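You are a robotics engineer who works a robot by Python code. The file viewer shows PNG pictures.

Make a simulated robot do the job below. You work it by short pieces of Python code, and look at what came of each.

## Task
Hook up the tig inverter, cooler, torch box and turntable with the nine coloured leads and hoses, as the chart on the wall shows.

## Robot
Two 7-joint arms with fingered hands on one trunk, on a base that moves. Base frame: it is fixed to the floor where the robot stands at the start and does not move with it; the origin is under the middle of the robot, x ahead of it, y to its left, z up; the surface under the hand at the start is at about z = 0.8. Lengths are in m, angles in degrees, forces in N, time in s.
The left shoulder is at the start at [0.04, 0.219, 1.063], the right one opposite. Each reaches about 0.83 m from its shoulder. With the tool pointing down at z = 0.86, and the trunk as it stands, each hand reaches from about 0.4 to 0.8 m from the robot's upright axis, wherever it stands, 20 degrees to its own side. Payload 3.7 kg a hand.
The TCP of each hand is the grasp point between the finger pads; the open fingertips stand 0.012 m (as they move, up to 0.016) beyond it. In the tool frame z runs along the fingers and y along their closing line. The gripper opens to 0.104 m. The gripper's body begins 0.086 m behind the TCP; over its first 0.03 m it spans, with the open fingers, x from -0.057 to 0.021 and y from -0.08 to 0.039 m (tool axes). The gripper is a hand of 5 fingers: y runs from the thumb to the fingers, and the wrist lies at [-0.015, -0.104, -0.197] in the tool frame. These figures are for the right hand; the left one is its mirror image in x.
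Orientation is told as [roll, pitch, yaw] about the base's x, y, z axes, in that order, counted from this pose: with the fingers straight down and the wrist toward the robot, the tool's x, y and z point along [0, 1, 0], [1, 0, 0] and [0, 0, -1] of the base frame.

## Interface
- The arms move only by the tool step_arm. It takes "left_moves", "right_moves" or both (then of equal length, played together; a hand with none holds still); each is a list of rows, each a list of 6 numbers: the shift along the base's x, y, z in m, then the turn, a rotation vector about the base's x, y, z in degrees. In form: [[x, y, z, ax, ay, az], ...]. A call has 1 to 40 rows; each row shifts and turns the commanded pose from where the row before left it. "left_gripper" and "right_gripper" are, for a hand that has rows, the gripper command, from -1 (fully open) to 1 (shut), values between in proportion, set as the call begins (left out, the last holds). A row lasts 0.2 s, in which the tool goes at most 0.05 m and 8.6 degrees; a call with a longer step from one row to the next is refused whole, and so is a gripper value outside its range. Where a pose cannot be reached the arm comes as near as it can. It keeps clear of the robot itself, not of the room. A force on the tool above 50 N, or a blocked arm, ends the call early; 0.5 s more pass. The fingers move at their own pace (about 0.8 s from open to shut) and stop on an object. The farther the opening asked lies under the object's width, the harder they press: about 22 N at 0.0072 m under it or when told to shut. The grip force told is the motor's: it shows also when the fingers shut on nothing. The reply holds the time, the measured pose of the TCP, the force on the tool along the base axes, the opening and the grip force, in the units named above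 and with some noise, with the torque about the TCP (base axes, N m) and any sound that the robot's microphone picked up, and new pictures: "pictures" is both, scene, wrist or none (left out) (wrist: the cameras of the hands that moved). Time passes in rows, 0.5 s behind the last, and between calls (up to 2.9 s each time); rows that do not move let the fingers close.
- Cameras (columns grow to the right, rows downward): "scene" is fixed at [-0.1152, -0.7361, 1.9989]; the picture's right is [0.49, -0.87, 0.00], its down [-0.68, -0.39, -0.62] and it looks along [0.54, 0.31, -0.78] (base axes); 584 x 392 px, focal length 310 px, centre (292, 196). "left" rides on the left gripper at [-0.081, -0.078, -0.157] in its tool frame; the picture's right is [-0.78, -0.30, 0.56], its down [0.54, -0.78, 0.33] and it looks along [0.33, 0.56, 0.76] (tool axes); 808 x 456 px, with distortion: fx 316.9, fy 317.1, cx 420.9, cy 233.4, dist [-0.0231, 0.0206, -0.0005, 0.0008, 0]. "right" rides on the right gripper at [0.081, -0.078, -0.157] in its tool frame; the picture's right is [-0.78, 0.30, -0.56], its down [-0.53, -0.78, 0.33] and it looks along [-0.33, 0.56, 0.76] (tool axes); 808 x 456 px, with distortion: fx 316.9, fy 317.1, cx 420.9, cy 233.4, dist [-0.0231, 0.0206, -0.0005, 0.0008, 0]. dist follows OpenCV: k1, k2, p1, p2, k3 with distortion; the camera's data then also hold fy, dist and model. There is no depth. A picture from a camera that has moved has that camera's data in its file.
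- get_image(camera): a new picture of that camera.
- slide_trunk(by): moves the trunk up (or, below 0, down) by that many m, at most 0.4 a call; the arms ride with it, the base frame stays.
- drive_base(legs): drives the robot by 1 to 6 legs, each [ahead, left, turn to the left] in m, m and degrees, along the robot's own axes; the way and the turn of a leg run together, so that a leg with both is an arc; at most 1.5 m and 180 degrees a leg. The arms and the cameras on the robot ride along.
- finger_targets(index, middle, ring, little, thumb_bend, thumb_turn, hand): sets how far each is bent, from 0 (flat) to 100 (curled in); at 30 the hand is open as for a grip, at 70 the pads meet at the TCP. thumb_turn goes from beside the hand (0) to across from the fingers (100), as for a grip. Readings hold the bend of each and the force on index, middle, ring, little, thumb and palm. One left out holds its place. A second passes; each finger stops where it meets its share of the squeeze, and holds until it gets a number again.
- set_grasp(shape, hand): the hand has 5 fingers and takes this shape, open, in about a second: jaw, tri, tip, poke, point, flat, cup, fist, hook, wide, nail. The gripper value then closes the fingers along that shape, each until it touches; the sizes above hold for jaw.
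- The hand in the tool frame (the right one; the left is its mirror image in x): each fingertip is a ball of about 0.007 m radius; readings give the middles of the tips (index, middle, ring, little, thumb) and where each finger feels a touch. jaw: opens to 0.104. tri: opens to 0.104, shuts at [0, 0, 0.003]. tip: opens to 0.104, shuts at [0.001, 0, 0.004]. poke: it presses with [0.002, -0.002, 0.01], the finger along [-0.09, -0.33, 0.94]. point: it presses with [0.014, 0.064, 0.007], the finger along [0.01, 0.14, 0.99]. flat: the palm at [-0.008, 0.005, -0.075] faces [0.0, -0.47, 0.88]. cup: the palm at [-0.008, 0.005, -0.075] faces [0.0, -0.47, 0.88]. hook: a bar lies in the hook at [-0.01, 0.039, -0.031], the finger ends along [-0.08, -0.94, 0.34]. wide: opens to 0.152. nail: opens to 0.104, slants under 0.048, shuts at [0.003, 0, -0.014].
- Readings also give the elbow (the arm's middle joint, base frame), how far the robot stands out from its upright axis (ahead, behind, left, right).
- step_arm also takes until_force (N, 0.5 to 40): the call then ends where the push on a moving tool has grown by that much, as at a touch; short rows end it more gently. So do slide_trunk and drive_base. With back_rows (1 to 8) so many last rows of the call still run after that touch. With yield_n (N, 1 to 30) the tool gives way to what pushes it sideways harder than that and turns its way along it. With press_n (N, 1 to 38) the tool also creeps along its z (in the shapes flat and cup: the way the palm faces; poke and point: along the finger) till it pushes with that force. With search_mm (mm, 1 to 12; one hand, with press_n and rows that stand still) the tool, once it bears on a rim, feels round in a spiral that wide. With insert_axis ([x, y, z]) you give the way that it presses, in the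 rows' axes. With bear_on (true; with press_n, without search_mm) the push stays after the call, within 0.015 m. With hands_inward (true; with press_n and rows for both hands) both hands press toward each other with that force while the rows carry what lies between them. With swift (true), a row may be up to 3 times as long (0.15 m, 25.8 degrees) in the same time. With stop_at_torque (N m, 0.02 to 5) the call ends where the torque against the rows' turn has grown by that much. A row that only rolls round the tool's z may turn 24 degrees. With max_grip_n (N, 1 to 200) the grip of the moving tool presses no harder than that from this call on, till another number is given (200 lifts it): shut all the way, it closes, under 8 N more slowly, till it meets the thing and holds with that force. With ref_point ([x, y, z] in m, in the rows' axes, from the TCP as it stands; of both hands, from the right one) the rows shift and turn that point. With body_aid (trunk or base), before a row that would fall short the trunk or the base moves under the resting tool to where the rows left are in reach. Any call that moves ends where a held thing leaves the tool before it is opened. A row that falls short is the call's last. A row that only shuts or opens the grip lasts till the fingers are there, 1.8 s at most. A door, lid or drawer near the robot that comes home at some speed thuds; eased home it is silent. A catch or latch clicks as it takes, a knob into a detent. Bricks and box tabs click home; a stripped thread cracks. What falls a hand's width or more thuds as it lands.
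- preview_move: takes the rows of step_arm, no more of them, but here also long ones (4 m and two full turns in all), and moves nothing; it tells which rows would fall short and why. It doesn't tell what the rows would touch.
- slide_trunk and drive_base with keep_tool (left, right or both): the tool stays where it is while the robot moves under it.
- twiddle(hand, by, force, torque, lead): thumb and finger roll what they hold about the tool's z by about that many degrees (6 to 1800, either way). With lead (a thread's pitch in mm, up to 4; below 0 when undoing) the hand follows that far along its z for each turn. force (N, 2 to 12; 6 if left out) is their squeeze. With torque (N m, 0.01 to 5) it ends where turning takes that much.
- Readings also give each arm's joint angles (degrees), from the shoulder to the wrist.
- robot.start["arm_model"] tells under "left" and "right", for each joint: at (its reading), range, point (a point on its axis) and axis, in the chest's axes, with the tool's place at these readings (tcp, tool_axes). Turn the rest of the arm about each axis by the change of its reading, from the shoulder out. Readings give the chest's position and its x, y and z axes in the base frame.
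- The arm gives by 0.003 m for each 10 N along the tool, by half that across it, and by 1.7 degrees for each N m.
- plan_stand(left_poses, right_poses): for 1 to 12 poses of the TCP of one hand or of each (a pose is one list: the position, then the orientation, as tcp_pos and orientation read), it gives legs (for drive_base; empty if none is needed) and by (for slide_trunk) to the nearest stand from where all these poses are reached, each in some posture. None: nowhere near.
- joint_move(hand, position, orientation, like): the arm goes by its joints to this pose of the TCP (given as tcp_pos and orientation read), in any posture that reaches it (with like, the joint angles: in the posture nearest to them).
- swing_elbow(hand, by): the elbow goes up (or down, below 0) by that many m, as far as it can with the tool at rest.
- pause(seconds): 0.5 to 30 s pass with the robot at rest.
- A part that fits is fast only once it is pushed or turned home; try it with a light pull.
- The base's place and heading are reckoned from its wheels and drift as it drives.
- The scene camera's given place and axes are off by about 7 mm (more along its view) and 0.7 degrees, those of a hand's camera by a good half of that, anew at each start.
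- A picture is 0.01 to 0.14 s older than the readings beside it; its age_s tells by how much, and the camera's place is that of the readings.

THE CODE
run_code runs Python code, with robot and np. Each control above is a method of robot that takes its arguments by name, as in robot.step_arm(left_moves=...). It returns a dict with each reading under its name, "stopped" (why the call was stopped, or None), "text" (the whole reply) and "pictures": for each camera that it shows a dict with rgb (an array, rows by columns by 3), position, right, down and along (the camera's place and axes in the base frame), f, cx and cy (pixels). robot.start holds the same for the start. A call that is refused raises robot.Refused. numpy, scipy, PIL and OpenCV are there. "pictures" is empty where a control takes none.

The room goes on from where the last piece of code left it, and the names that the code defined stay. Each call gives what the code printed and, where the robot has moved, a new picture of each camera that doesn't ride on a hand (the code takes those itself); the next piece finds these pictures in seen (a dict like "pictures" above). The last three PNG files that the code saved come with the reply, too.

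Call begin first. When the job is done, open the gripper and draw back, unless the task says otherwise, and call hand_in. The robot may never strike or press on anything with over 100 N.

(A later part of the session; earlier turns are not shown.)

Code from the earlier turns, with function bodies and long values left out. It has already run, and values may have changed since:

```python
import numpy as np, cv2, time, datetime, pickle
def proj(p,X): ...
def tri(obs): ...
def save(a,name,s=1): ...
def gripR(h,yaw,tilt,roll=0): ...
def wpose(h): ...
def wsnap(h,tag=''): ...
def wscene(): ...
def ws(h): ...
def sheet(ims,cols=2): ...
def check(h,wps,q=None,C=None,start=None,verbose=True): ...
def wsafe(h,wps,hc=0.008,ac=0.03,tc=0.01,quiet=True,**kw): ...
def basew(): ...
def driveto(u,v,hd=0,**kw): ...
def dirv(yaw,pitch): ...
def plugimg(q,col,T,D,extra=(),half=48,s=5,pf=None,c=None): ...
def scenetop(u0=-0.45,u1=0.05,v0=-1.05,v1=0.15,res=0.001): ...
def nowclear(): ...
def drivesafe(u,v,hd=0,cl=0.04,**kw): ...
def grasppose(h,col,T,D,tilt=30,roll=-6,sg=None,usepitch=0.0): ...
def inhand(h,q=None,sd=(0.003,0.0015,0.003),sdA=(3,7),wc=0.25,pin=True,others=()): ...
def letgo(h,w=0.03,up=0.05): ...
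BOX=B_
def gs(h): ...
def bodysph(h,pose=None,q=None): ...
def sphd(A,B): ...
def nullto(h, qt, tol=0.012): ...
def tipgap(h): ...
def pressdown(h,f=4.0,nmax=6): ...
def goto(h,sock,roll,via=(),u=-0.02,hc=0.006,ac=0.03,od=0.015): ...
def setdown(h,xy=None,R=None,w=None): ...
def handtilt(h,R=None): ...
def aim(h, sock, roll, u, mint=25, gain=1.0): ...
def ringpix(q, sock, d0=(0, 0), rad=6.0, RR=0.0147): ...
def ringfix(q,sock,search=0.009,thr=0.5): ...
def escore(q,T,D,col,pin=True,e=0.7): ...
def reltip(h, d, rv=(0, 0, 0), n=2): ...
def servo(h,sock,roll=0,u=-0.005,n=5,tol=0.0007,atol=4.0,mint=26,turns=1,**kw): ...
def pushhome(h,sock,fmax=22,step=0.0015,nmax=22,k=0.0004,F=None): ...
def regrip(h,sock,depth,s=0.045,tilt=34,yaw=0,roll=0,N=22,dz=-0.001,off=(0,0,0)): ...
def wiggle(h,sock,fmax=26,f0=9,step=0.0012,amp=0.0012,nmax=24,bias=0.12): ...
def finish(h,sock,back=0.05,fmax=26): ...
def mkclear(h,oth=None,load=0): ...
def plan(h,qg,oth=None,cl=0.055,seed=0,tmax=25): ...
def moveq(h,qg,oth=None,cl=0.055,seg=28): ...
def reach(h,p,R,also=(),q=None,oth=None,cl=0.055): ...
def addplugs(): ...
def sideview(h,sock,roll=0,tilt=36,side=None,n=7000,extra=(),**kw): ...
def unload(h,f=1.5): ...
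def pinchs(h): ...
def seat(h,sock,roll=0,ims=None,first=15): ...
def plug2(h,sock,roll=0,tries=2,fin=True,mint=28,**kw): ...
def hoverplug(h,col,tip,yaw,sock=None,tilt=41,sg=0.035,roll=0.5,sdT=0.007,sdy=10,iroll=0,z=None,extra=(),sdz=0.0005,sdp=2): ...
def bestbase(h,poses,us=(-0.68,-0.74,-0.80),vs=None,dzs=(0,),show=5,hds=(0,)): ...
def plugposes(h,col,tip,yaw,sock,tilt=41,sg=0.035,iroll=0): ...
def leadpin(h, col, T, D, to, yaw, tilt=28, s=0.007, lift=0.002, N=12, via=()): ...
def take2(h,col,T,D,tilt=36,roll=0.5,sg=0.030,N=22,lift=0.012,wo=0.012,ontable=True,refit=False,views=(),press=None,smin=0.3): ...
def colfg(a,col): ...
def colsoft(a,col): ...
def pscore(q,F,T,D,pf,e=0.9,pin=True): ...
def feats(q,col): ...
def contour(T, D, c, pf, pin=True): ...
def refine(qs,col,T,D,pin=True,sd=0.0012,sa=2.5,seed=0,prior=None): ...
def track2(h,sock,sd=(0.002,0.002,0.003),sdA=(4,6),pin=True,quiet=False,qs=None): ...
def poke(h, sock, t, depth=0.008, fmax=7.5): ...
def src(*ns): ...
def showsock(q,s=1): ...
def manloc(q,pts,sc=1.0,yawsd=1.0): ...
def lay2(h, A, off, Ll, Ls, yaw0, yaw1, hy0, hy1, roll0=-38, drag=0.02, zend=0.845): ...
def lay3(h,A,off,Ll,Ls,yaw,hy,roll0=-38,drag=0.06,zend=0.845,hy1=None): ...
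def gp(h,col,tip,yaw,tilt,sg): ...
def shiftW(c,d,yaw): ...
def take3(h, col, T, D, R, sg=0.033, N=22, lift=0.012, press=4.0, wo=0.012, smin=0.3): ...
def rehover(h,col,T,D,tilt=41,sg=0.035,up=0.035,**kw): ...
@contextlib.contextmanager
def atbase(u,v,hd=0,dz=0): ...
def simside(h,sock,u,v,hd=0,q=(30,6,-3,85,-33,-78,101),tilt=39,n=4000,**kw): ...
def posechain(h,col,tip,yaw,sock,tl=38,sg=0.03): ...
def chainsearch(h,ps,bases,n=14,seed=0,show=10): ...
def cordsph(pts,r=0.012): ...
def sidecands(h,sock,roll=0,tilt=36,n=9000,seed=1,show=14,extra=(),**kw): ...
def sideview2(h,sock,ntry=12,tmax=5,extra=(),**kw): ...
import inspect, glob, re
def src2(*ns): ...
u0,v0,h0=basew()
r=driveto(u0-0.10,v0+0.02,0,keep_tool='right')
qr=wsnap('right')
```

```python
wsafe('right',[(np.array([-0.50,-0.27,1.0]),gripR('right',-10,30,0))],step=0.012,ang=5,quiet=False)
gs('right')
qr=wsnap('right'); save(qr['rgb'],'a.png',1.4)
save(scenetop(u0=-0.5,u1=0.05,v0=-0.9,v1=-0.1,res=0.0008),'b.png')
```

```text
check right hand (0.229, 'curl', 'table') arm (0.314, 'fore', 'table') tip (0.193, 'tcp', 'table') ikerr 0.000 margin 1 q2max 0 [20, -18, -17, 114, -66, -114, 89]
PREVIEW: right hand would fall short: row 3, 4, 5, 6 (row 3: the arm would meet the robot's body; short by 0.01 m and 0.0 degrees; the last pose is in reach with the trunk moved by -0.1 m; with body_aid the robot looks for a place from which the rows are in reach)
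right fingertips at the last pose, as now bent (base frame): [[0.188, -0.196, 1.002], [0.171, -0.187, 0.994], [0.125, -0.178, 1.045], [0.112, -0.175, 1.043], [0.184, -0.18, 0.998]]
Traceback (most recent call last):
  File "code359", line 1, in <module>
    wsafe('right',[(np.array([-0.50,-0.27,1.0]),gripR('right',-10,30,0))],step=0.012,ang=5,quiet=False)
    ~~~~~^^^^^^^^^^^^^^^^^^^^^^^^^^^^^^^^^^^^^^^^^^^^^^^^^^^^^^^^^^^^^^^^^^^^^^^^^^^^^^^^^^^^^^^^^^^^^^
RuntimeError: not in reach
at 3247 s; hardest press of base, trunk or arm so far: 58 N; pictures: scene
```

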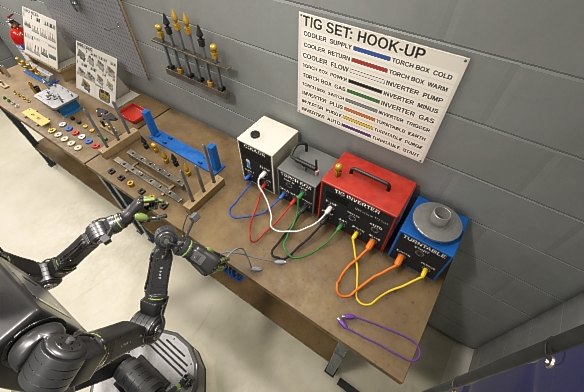

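```python
u0,v0,h0=basew()
drivesafe(u0-0.05,v0+0.035,0)
gs('right'); ws('right')
qr=wsnap('right'); save(qr['rgb'],'a.png',1.4)
save(scenetop(u0=-0.5,u1=0.05,v0=-0.9,v1=-0.1,res=0.0008),'b.png')
```

```text
drive clearance (0.179, 'right tcp', 'table')
base [-1.011 -0.044  0.002]
  open 0.0000 motor 14.1 ff [0.1, 0.1, 0.0, 0.0, 0.1, 0.1] tips [[10.1, 2.7, 3.9], [3.1, -12.3, 4.1]] touch [(4, [2.0, -3.2, 8.5])]
right w [-0.5065 -0.2737  0.9898] F [ 0.8 -0.5  0.4] T [-0.01, 0.05, -0.03] open 0.0 ff [0.1, 0.1, 0.0, 0.0, 0.1, 0.1] q [27, -7, -15, 107, -52, -115, 95] elb [-0.81  -0.216  0.959]
at 3250 s; hardest press of base, trunk or arm so far: 58 N; pictures: scene, a.png, b.png
```

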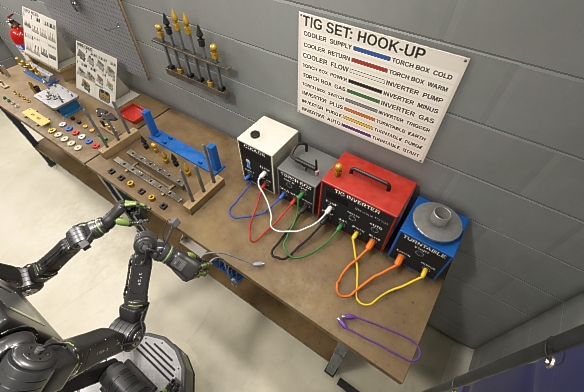

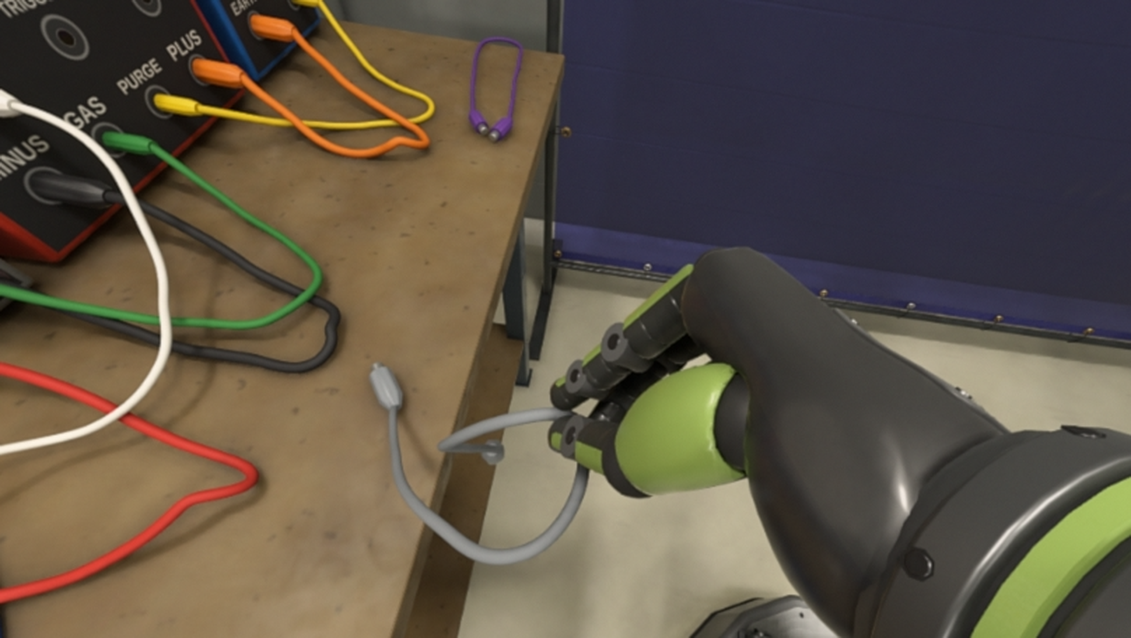

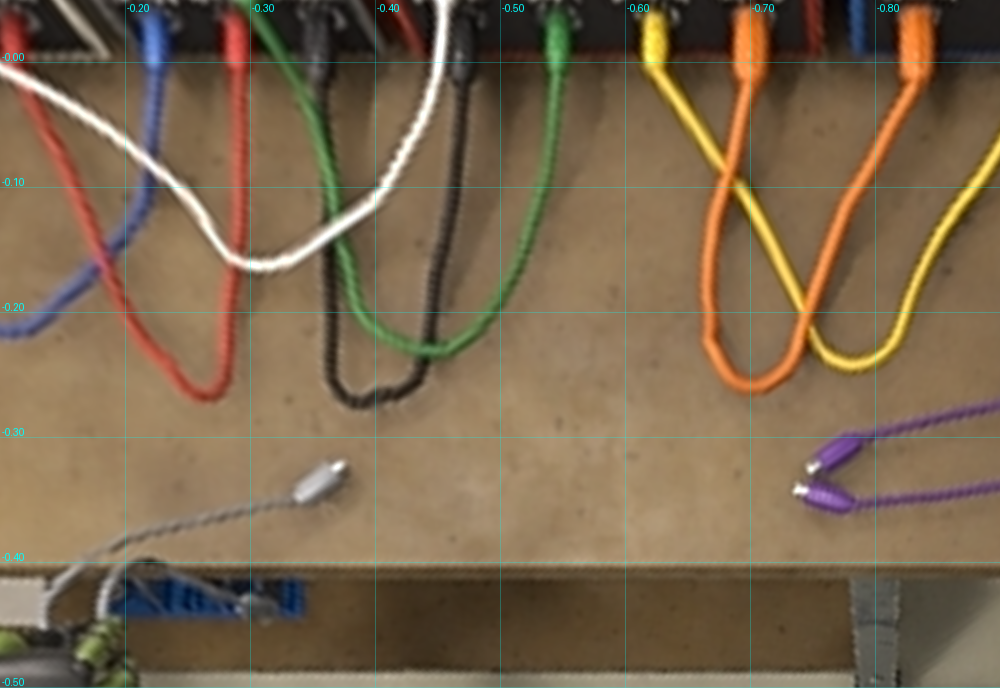

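```python
qs=wscene()
X,e=tri([(qr,np.array([493,452])/1.4),(qs,proj(qs,np.array([-0.432,-0.305,0.808])))]); print(X,e)
wsafe('right',[(np.array([-0.475,-0.265,1.02]),gripR('right',-10,30,0)),(np.array([-0.44,-0.24,1.025]),gripR('right',-8,30,0)),(np.array([-0.41,-0.21,1.01]),gripR('right',-5,30,0))],step=0.012,ang=5,quiet=False)
gs('right')
qr=wsnap('right'); save(qr['rgb'],'a.png',1.4)
save(scenetop(u0=-0.5,u1=0.05,v0=-0.8,v1=0.0,res=0.0008),'b.png')
```

```text
[-0.4375 -0.3053  0.8093] [array([-4.2, -1.5]), array([-0.9,  1. ])]
check right hand (0.226, 'curl', 'table') arm (0.262, 'fore', 'rod3') tip (0.2, 'tcp', 'table') ikerr 0.000 margin 1 q2max 0 [42, -16, -12, 81, -52, -106, 100]
  open 0.0000 motor 13.8 ff [0.1, 0.0, 0.0, 0.0, 0.1, 0.1] tips [[10.1, 2.7, 3.9], [3.1, -12.3, 4.1]] touch [(4, [2.0, -3.2, 8.5])]
at 3257 s; hardest press of base, trunk or arm so far: 58 N; pictures: scene, a.png, b.png
```

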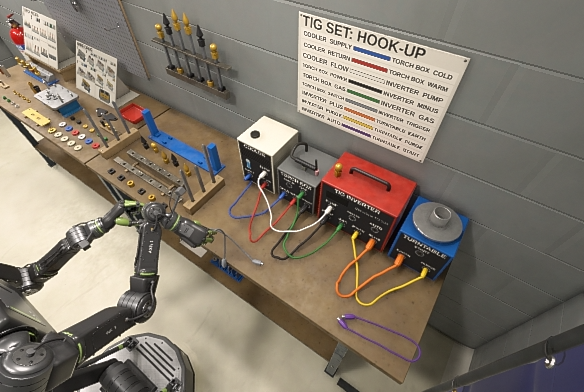

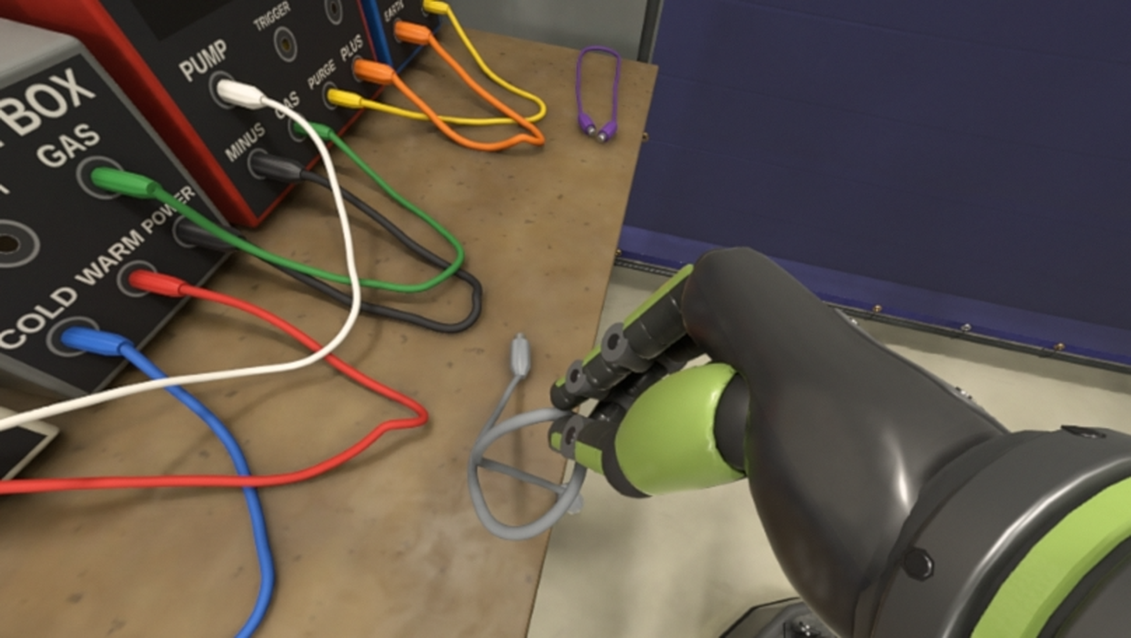

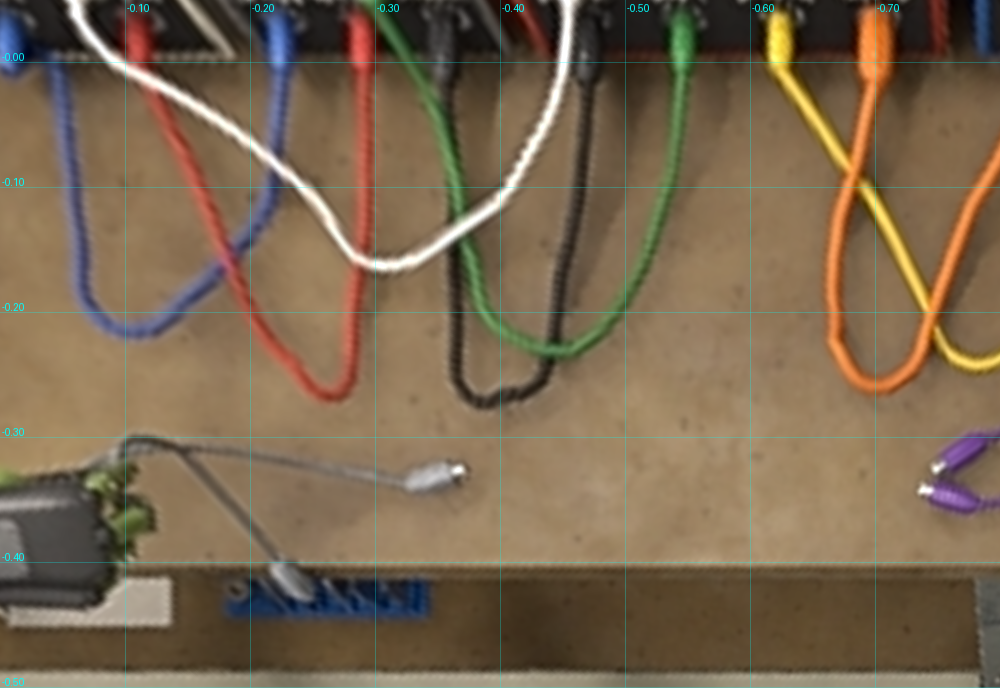

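```python
wsafe('right',[(np.array([-0.41,-0.25,1.05]),gripR('right',-5,30,0)),(np.array([-0.37,-0.24,1.05]),gripR('right',-5,30,0))],step=0.01,ang=5,quiet=False)
gs('right')
qr=wsnap('right'); save(qr['rgb'],'a.png',1.4)
save(scenetop(u0=-0.5,u1=0.05,v0=-0.8,v1=0.0,res=0.0008),'b.png')
```

```text
check right hand (0.24, 'curl', 'table') arm (0.267, 'fore', 'rod3') tip (0.213, 'tcp', 'table') ikerr 0.000 margin 1 q2max 0 [53, -8, -14, 73, -41, -109, 102]
  open 0.0000 motor 13.7 ff [0.0, 0.0, 0.0, 0.1, 0.0, 0.0] tips [[10.1, 2.7, 3.9], [3.1, -12.3, 4.1]] touch [(4, [2.0, -3.2, 8.5])]
at 3261 s; hardest press of base, trunk or arm so far: 58 N; pictures: scene, a.png, b.png
```

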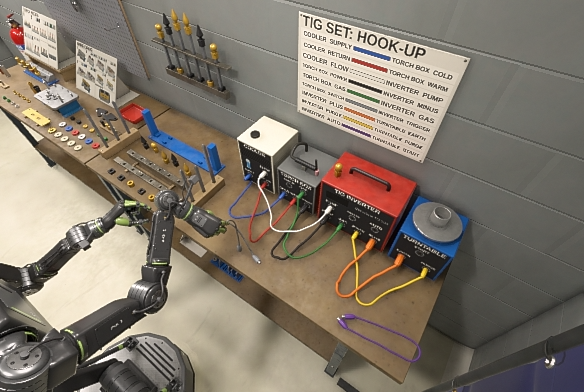

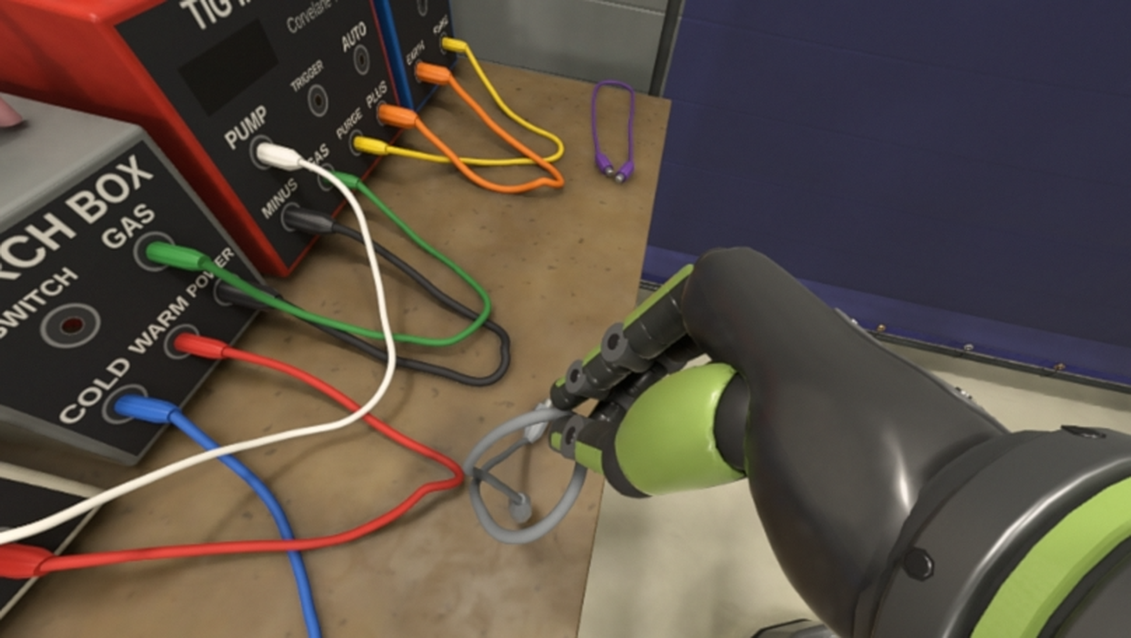

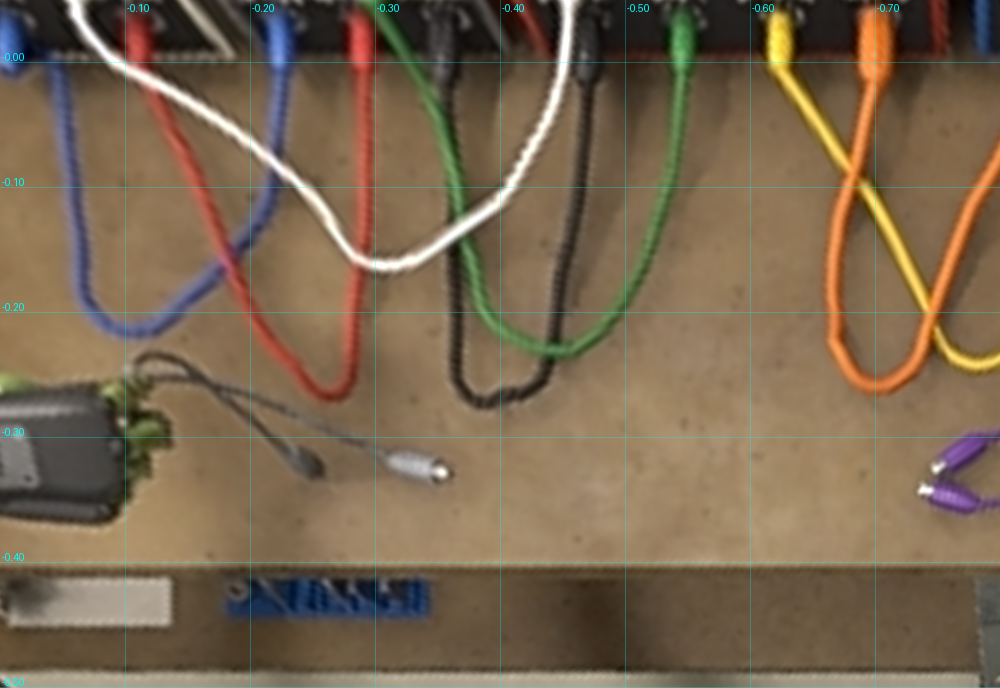

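```python
u0,v0,h0=basew()
with atbase(u0+0.08,v0+0.12): print(nowclear())
print(BOX.keys())
r=driveto(u0+0.08,v0+0.12,0,keep_tool='right'); print(r.get('stopped')); ws('right'); print(wpose('left')[0],nowclear())
W=[(np.array([-0.365,-0.19,1.025]),gripR('right',-5,30,0)),(np.array([-0.36,-0.15,0.97]),gripR('right',-5,30,0)),(np.array([-0.355,-0.11,0.90]),gripR('right',-5,28,0)),(np.array([-0.35,-0.09,0.84]),gripR('right',-5,25,0))]
oth=bodysph('left')
for k in range(1,5):
    c=check('right',W[:k],verbose=True); print(k,round(sphd(bodysph('right',W[k-1],c['q']),oth),3))
```

```text
{'left': ((0.249, 'fore', 'parts'), (0.225, 'knuck', 'rod3')), 'right': ((0.152, 'fore', 'rod3'), (0.256, 'wrist', 'rod3'))}
dict_keys(['table', 'wall', 'chart', 'cooler', 'cap', 'torch', 'torchtop', 'inv', 'handle', 'turn', 'platter', 'tube', 'block', 'rod1', 'rod2', 'rod3', 'postR', 'postL', 'plate', 'shelf', 'parts', 'rodsL', 'screen', 'finial', 'p_COLD', 'p_SUPPLY', 'p_TPURGE', 'p_WARM', 'p_RETURN', 'p_IPURGE', 'p_POWER', 'p_MINUS', 'p_EARTH', 'p_PLUS', 'p_IGAS', 'p_TGAS', 'p_PUMP', 'p_FLOW'])
base [-0.931  0.075 -0.398]
None
right w [-0.3697 -0.2431  1.0487] F [ 0.2 -0.1 -0.1] T [0.0, 0.01, 0.01] open 0.0 ff [0.0, 0.0, 0.0, 0.1, 0.1, 0.0] q [40, 8, -10, 101, -33, -116, 89] elb [-0.671 -0.184  1.007]
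[-0.4279  0.1158  1.0804] {'left': ((0.25, 'fore', 'parts'), (0.166, 'curl', 'rod3')), 'right': ((0.265, 'fore', 'rod3'), (0.256, 'wrist', 'rod3'))}
check right hand (0.211, 'wrist', 'rod3') arm (0.221, 'fore', 'rod3') tip (0.214, 'tcp', 'table') ikerr 0.000 margin 1 q2max 4 [38, 1, -13, 98, -38, -114, 94]
1 0.134
check right hand (0.164, 'cam', 'rod3') arm (0.179, 'fore', 'rod3') tip (0.159, 'tcp', 'table') ikerr 0.000 margin 1 q2max 4 [34, -3, -17, 93, -40, -108, 102]
2 0.075
check right hand (0.1, 'cam', 'rod3') arm (0.144, 'fore', 'rod3') tip (0.089, 'tcp', 'table') ikerr 0.000 margin 1 q2max 4 [31, -7, -19, 81, -42, -102, 112]
3 0.026
check right hand (0.054, 'curl', 'table') arm (0.118, 'fore', 'parts') tip (0.029, 'tcp', 'table') ikerr 0.000 margin 1 q2max 4 [32, -9, -19, 68, -41, -96, 119]
4 0.026
at 3267 s; hardest press of base, trunk or arm so far: 58 N; pictures: scene
```

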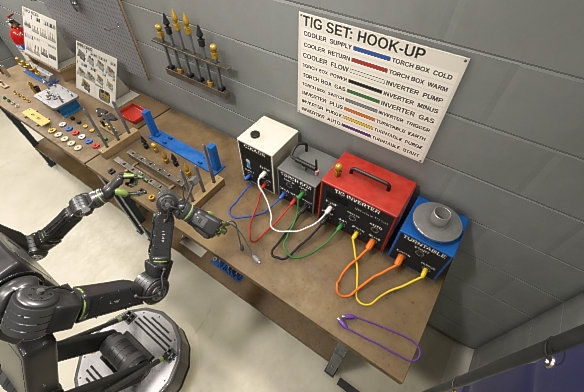

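```python
p,R=wpose('left'); wsafe('left',[(p+[0.0,0.10,0.07],R)],step=0.03,quiet=False)
oth=bodysph('left')
for k in range(1,5):
    c=check('right',W[:k],verbose=False); print(k,round(sphd(bodysph('right',W[k-1],c['q']),oth),3))
wsafe('right',W,step=0.01,ang=5); gs('right')
qr=wsnap('right'); save(qr['rgb'],'a.png',1.4)
save(scenetop(u0=-0.5,u1=0.05,v0=-0.7,v1=0.1,res=0.0008),'b.png')
```

```text
check left hand (0.174, 'curl', 'rod3') arm (0.255, 'fore', 'parts') tip (0.145, 'tcp', 'rod3') ikerr 0.000 margin 11 q2max 34 [13, 35, -13, 132, 15, -35, 55]
1 0.206
2 0.163
3 0.137
4 0.145
  open 0.0000 motor 14.1 ff [0.0, 0.0, 0.1, 0.0, 0.0, 0.1] tips [[10.1, 2.7, 3.9], [3.1, -12.3, 4.1]] touch [(4, [2.0, -3.2, 8.5])]
at 3278 s; hardest press of base, trunk or arm so far: 58 N; pictures: scene, a.png, b.png
```

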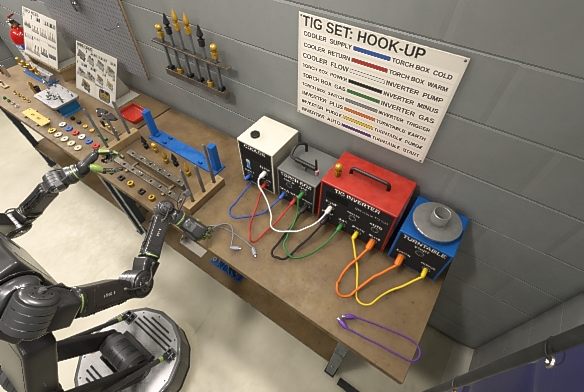

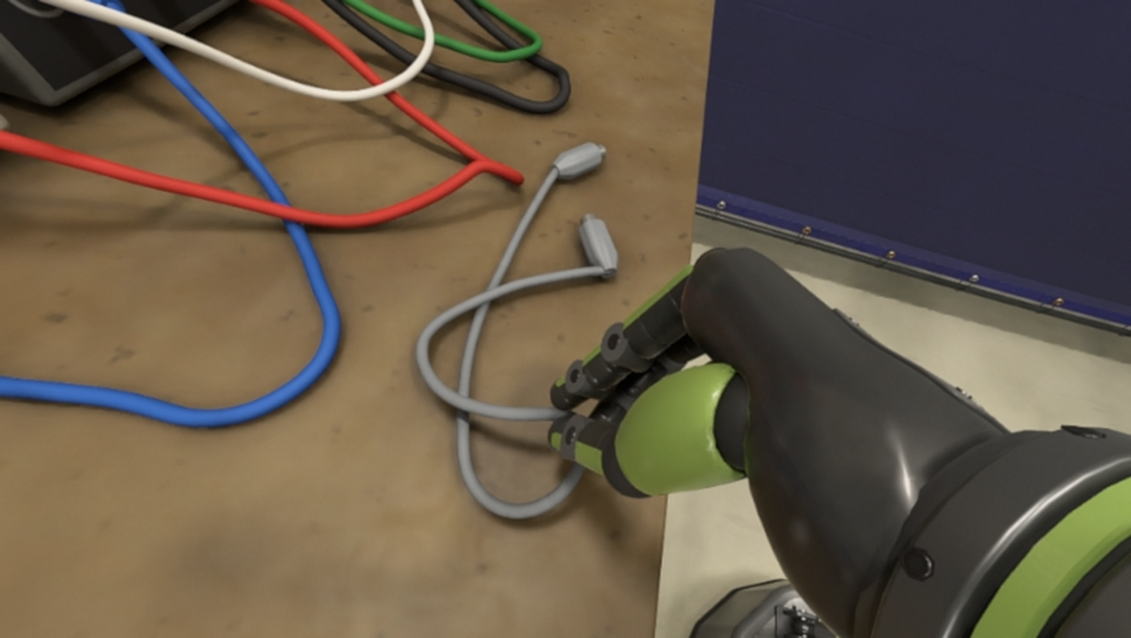

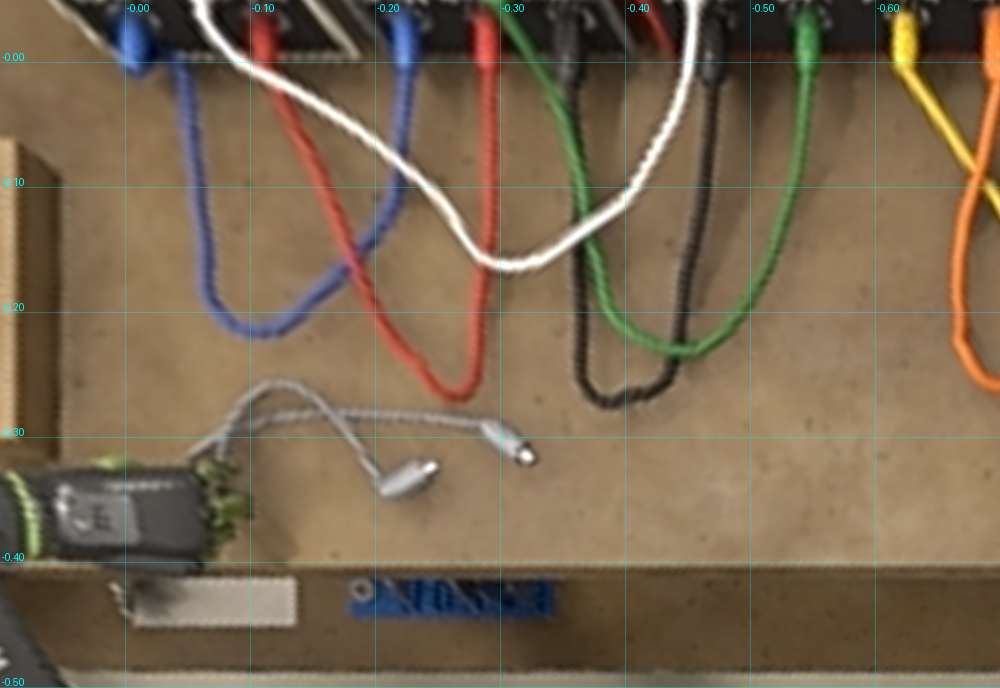

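```python
p,R=wpose('right')
wsafe('right',[(np.array([p[0]+0.01,p[1]+0.005,0.822]),R)],step=0.006,tc=-1,hc=0.004)
letgo('right',w=0.035,up=0.07); ws('right')
qr=wsnap('right'); save(qr['rgb'],'a.png',1.4)
save(scenetop(u0=-0.5,u1=0.05,v0=-0.7,v1=0.1,res=0.0008),'b.png')
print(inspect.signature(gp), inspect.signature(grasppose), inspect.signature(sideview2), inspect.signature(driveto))
for tl in (41,):
    G,Rg=grasppose('right','grey',np.array([-0.322,-0.25,0.8094]),dirv(-63,0),tl,0,0.032)
    bestbase('right',[(G+[0,0,0.06],Rg),(G,Rg)],us=(-0.72,-0.78,-0.84,-0.9),vs=[0.0,0.08,0.16,0.24,0.32],show=6)
```

```text
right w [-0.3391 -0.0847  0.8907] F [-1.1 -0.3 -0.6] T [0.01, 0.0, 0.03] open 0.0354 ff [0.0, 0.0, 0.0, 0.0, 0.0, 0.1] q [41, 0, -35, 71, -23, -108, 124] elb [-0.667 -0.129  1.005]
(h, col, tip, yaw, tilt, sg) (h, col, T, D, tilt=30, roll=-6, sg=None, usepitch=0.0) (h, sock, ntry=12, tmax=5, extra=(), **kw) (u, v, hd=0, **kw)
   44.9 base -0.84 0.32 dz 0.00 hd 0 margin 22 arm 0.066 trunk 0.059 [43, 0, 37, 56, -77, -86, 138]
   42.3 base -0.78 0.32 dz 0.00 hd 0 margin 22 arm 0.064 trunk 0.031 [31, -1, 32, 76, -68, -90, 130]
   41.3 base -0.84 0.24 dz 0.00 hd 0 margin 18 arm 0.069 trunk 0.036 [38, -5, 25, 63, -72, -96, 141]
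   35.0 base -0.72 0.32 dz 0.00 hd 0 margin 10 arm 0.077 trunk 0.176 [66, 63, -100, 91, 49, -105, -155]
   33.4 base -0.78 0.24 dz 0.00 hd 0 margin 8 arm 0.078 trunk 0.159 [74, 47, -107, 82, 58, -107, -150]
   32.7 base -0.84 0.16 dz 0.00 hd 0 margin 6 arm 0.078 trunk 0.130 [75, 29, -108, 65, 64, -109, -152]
at 3283 s; hardest press of base, trunk or arm so far: 58 N; pictures: scene, a.png, b.png
```

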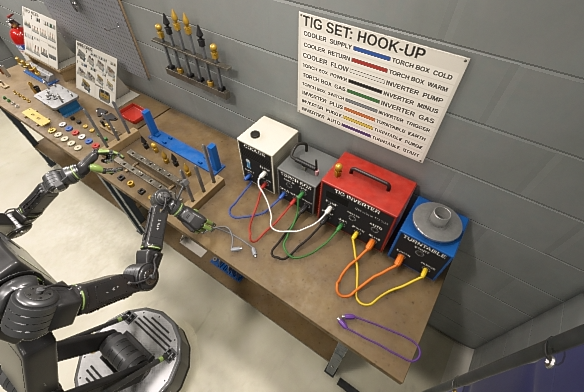

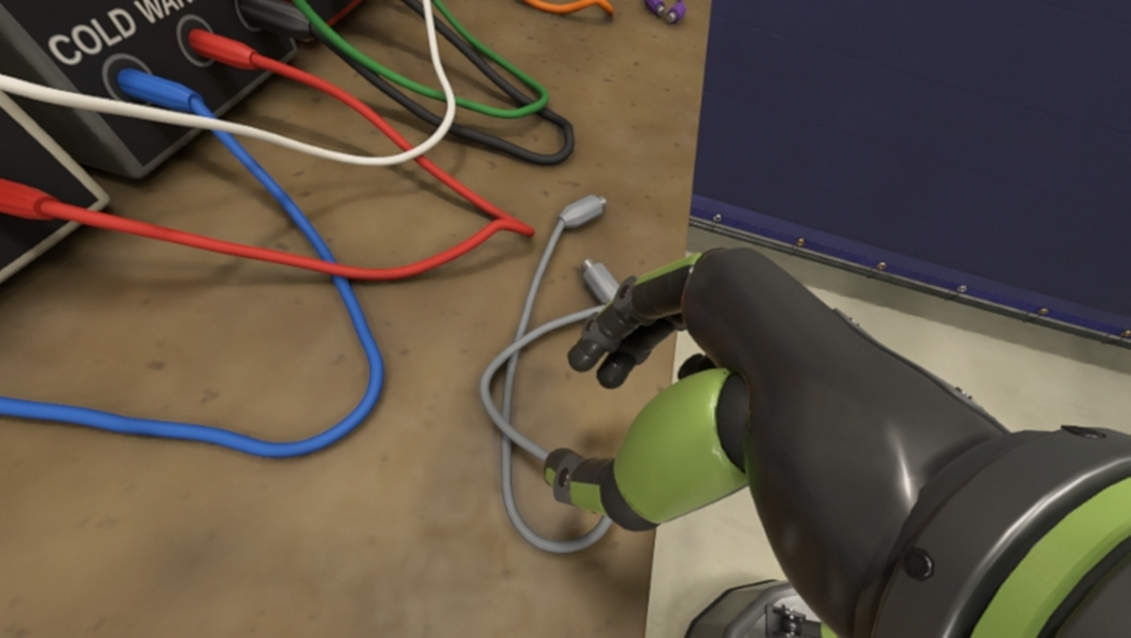

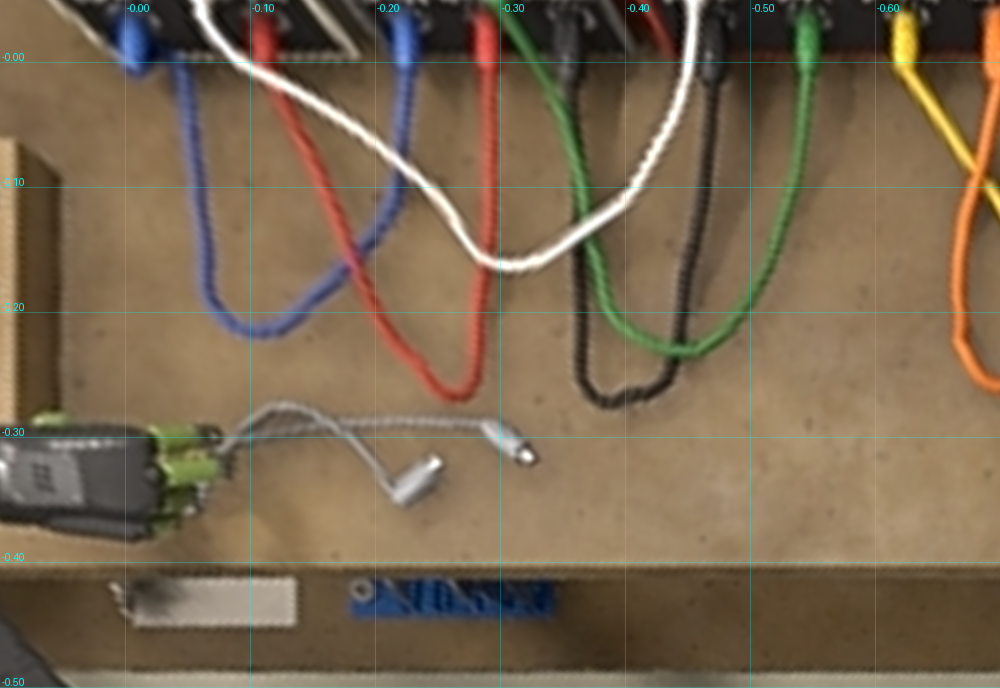

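```python
h='right'; p,R=wpose(h); wsafe(h,[(p+[-0.01,-0.10,0.06],R)],step=0.025)
tip=(-0.317,-0.252); yaw=-45
G,Rg=grasppose(h,'grey',np.array([*tip,0.8094]),dirv(yaw,0),41,0,0.032)
out=bestbase(h,[(G+[0,0,0.06],Rg),(G,Rg),(G+[0,-0.1,0.08],gripR(h,-30,41))],us=(-0.78,-0.84,-0.9),vs=[0.0,0.08,0.16,0.24],show=6)
for o in out[:3]:
    with atbase(o[1],o[2]): print(o[1:3],nowclear())
```

```text
52.6 base -0.90 0.24 dz 0.00 hd 0 margin 23 arm 0.098 trunk 0.048 [37, 0, 17, 63, -61, -86, 132]
   43.8 base -0.84 0.24 dz 0.00 hd 0 margin 20 arm 0.096 trunk 0.012 [26, -3, 19, 82, -61, -88, 125]
   43.5 base -0.90 0.16 dz 0.00 hd 0 margin 17 arm 0.097 trunk 0.026 [35, -6, 11, 65, -65, -93, 136]
   38.8 base -0.84 0.08 dz 0.00 hd 0 margin 9 arm 0.105 trunk 0.131 [80, 26, -117, 81, 63, -106, -147]
   37.6 base -0.78 0.16 dz 0.00 hd 0 margin 8 arm 0.105 trunk 0.159 [78, 44, -117, 98, 54, -107, -146]
   37.1 base -0.78 0.08 dz 0.00 hd 0 margin 8 arm 0.105 trunk 0.140 [82, 30, -122, 96, 66, -107, -136]
(-0.9, 0.24) {'left': ((0.269, 'fore', 'parts'), (0.24, 'curl', 'rod3')), 'right': ((0.092, 'fore', 'rod3'), (0.164, 'wrist', 'rod3'))}
(-0.84, 0.24) {'left': ((0.23, 'fore', 'parts'), (0.24, 'curl', 'rod3')), 'right': ((0.04, 'fore', 'rod3'), (0.164, 'wrist', 'rod3'))}
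(-0.9, 0.16) {'left': ((0.269, 'fore', 'parts'), (0.24, 'curl', 'rod3')), 'right': ((0.105, 'fore', 'rod3'), (0.164, 'wrist', 'rod3'))}
at 3284 s; hardest press of base, trunk or arm so far: 58 N; pictures: scene
```

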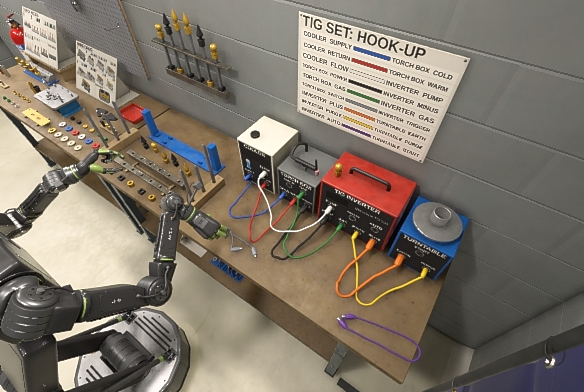

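```python
r=driveto(-0.91,0.22,0,keep_tool='right'); print(r.get('stopped')); ws('right'); print(nowclear())
T,D,q=hoverplug(h,'grey',tip,yaw,None,sg=0.032,sdT=0.010)
```

```text
base [-0.908  0.229  0.502]
None
right w [-0.3478 -0.1824  0.9518] F [0.6 0.1 0.3] T [0.0, -0.03, 0.01] open 0.0351 ff [0.1, 0.1, 0.0, 0.0, 0.0, 0.0] q [33, 29, -16, 93, -8, -105, 104] elb [-0.695 -0.139  1.006]
{'left': ((0.278, 'fore', 'parts'), (0.242, 'thumb', 'parts')), 'right': ((0.175, 'fore', 'rod3'), (0.16, 'wrist', 'rod3'))}
   q [39, -1, 16, 64, -63, -89, 130] margin 22 arm 0.099 other 0.321 trunk 0.049
   way [[39, -1, 16, 64, -63, -89, 130]]
right w [-0.3388 -0.2298  0.8986] F [-0.6  0.4 -0.2] T [0.0, 0.01, -0.02] open 0.0305 ff [0.0, 0.0, 0.0, 0.1, 0.0, 0.0] q [40, 16, -14, 63, -32, -103, 143] elb [-0.657 -0.076  1.01 ]
reloc: too few rings 0
grey tip [-0.319  -0.2371  0.8091] yaw -45.2 pitch -0.5 score 0.55
at 3297 s; hardest press of base, trunk or arm so far: 58 N; pictures: scene, a.png
```

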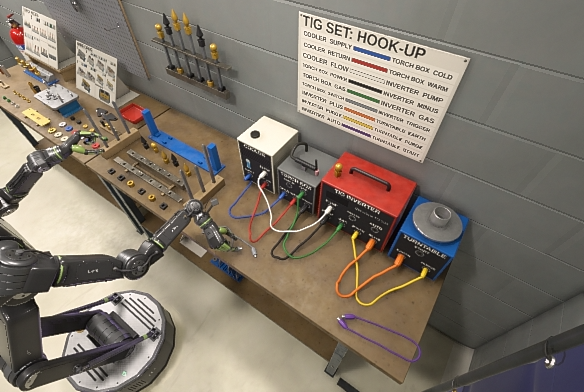

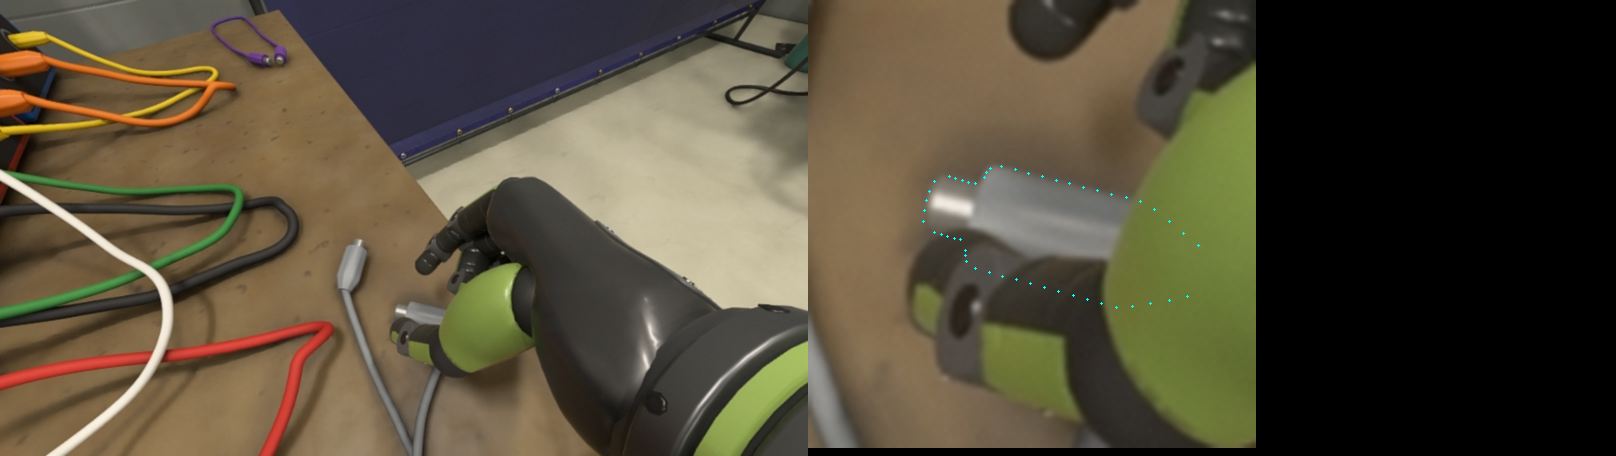

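```python
T,D,im=rehover(h,'grey',T,D,41,0.032)
ok,ims=take2(h,'grey',T,D,tilt=41,sg=0.032,N=22,wo=0.011,press=2.5)
print(ok); save(sheet([im]+ims,3),'a.png')
```

```text
grey tip [-0.319  -0.2385  0.8086] yaw -45.5 pitch -1.1 score 1.04
   centring -0.9 mm, s off -0.5, fit 1.00
touch False tips low [0.8026 0.8338 0.803 ]
   pressed 4.9 N [3.8, 0.0, 0.0, 0.1, 0.8, 0.0] [0.802  0.8034]
  open 0.0094 motor 22.0 ff [25.2, 0.0, 0.0, 0.1, 25.0, 0.1] tips [[0.8, 11.9, 3.7], [1.0, -14.6, 2.6]] touch [(0, [1.2, -3.6, 0.7]), (4, [-1.4, 4.6, 1.6])]
   gap 26.5 mm F [-0.6, -0.16, 5.09]
  open 0.0103 motor 9.8 ff [11.3, 0.0, 0.0, 0.0, 11.4, 0.1] tips [[0.8, 11.9, 3.7], [0.0, -14.8, 2.9]] touch [(0, [-1.1, -3.3, 0.2]), (4, [-0.2, 4.8, 0.2])]
inhand [ 0.0214 -0.0001  0.0271] tilt 48.9 skew 1.7 moved mm [-1.3  0.8  3.4] score 0.91 gaps [13.  34.4 13.7] s [30.8 85.1 32.8] | world tip [-0.3208 -0.2393  0.8138] yaw -47.0 pitch -8.0
True
at 3308 s; hardest press of base, trunk or arm so far: 58 N; pictures: scene, a.png
```

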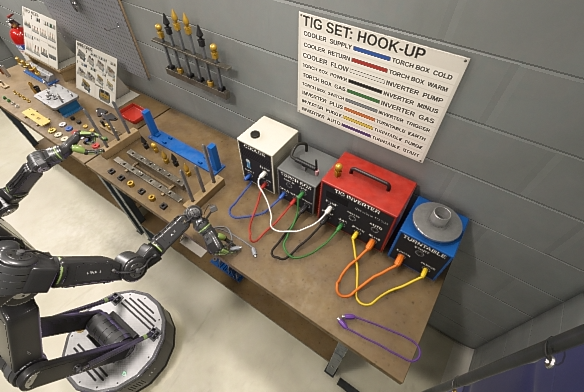

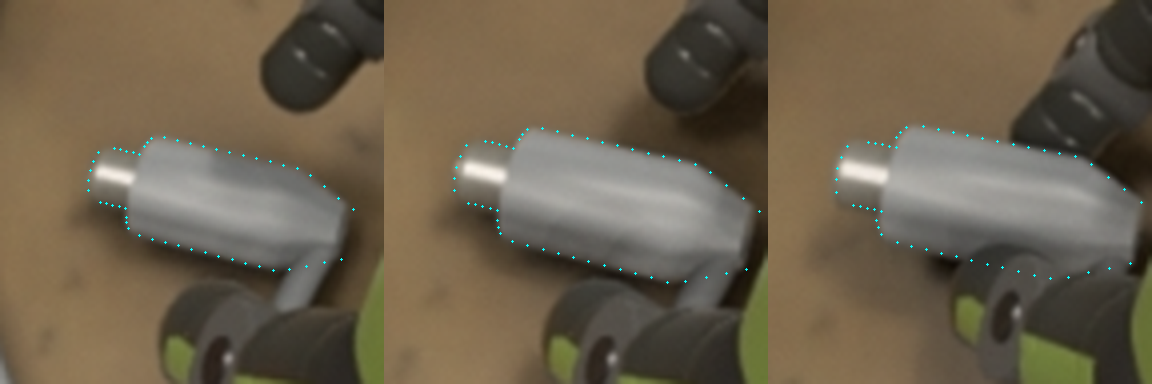

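```python
p,R=wpose(h)
wsafe(h,[(p+[-0.005,-0.01,0.035],R)],step=0.01)
u0,v0,h0=basew()
drivesafe(u0,v0-0.16,0); gs(h)
q,T,D=inhand(h)
save(sheet([q['rgb'],plugimg(q,'grey',T,D,half=56,s=4)],2),'a.png')
save(scenetop(u0=-0.5,u1=0.05,v0=-0.75,v1=0.05,res=0.0008),'b.png')
```

```text
drive clearance (0.036, 'right tcp', 'table')
Traceback (most recent call last):
  File "code369", line 4, in <module>
    drivesafe(u0,v0-0.16,0); gs(h)
    ~~~~~~~~~^^^^^^^^^^^^^^
RuntimeError: drive too close
at 3309 s; hardest press of base, trunk or arm so far: 58 N; pictures: scene
```

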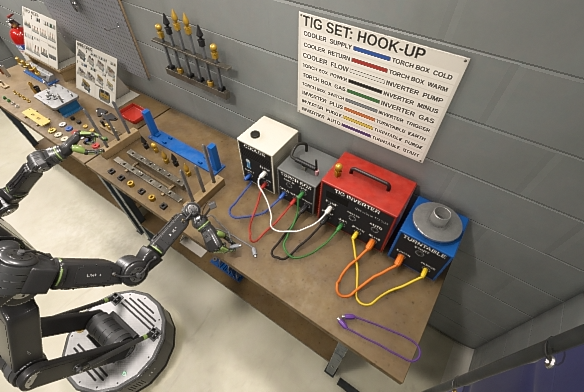

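```python
p,R=wpose(h)
wsafe(h,[(p+[0,0,0.01],R)],step=0.01)
u0,v0,h0=basew()
drivesafe(u0,v0-0.16,0); gs(h)
q,T,D=inhand(h)
save(sheet([q['rgb'],plugimg(q,'grey',T,D,half=56,s=4)],2),'a.png')
save(scenetop(u0=-0.5,u1=0.05,v0=-0.75,v1=0.05,res=0.0008),'b.png')
```

```text
drive clearance (0.045, 'right tcp', 'table')
base [-0.909  0.059  0.102]
  open 0.0103 motor 10.1 ff [11.3, 0.1, 0.1, 0.0, 11.3, 0.0] tips [[0.8, 11.9, 3.7], [0.0, -14.8, 2.9]] touch [(0, [-0.6, -3.3, 0.0]), (4, [0.6, 4.5, 0.1])]
inhand [0.0211 0.0001 0.0277] tilt 49.2 skew 1.9 moved mm [-0.3  0.2  0.6] score 0.82 gaps [12.9 34.5 13.8] s [31.1 85.6 33.1] | world tip [-0.328  -0.4174  0.859 ] yaw -47.4 pitch -8.3
at 3312 s; hardest press of base, trunk or arm so far: 58 N; pictures: scene, a.png, b.png
```

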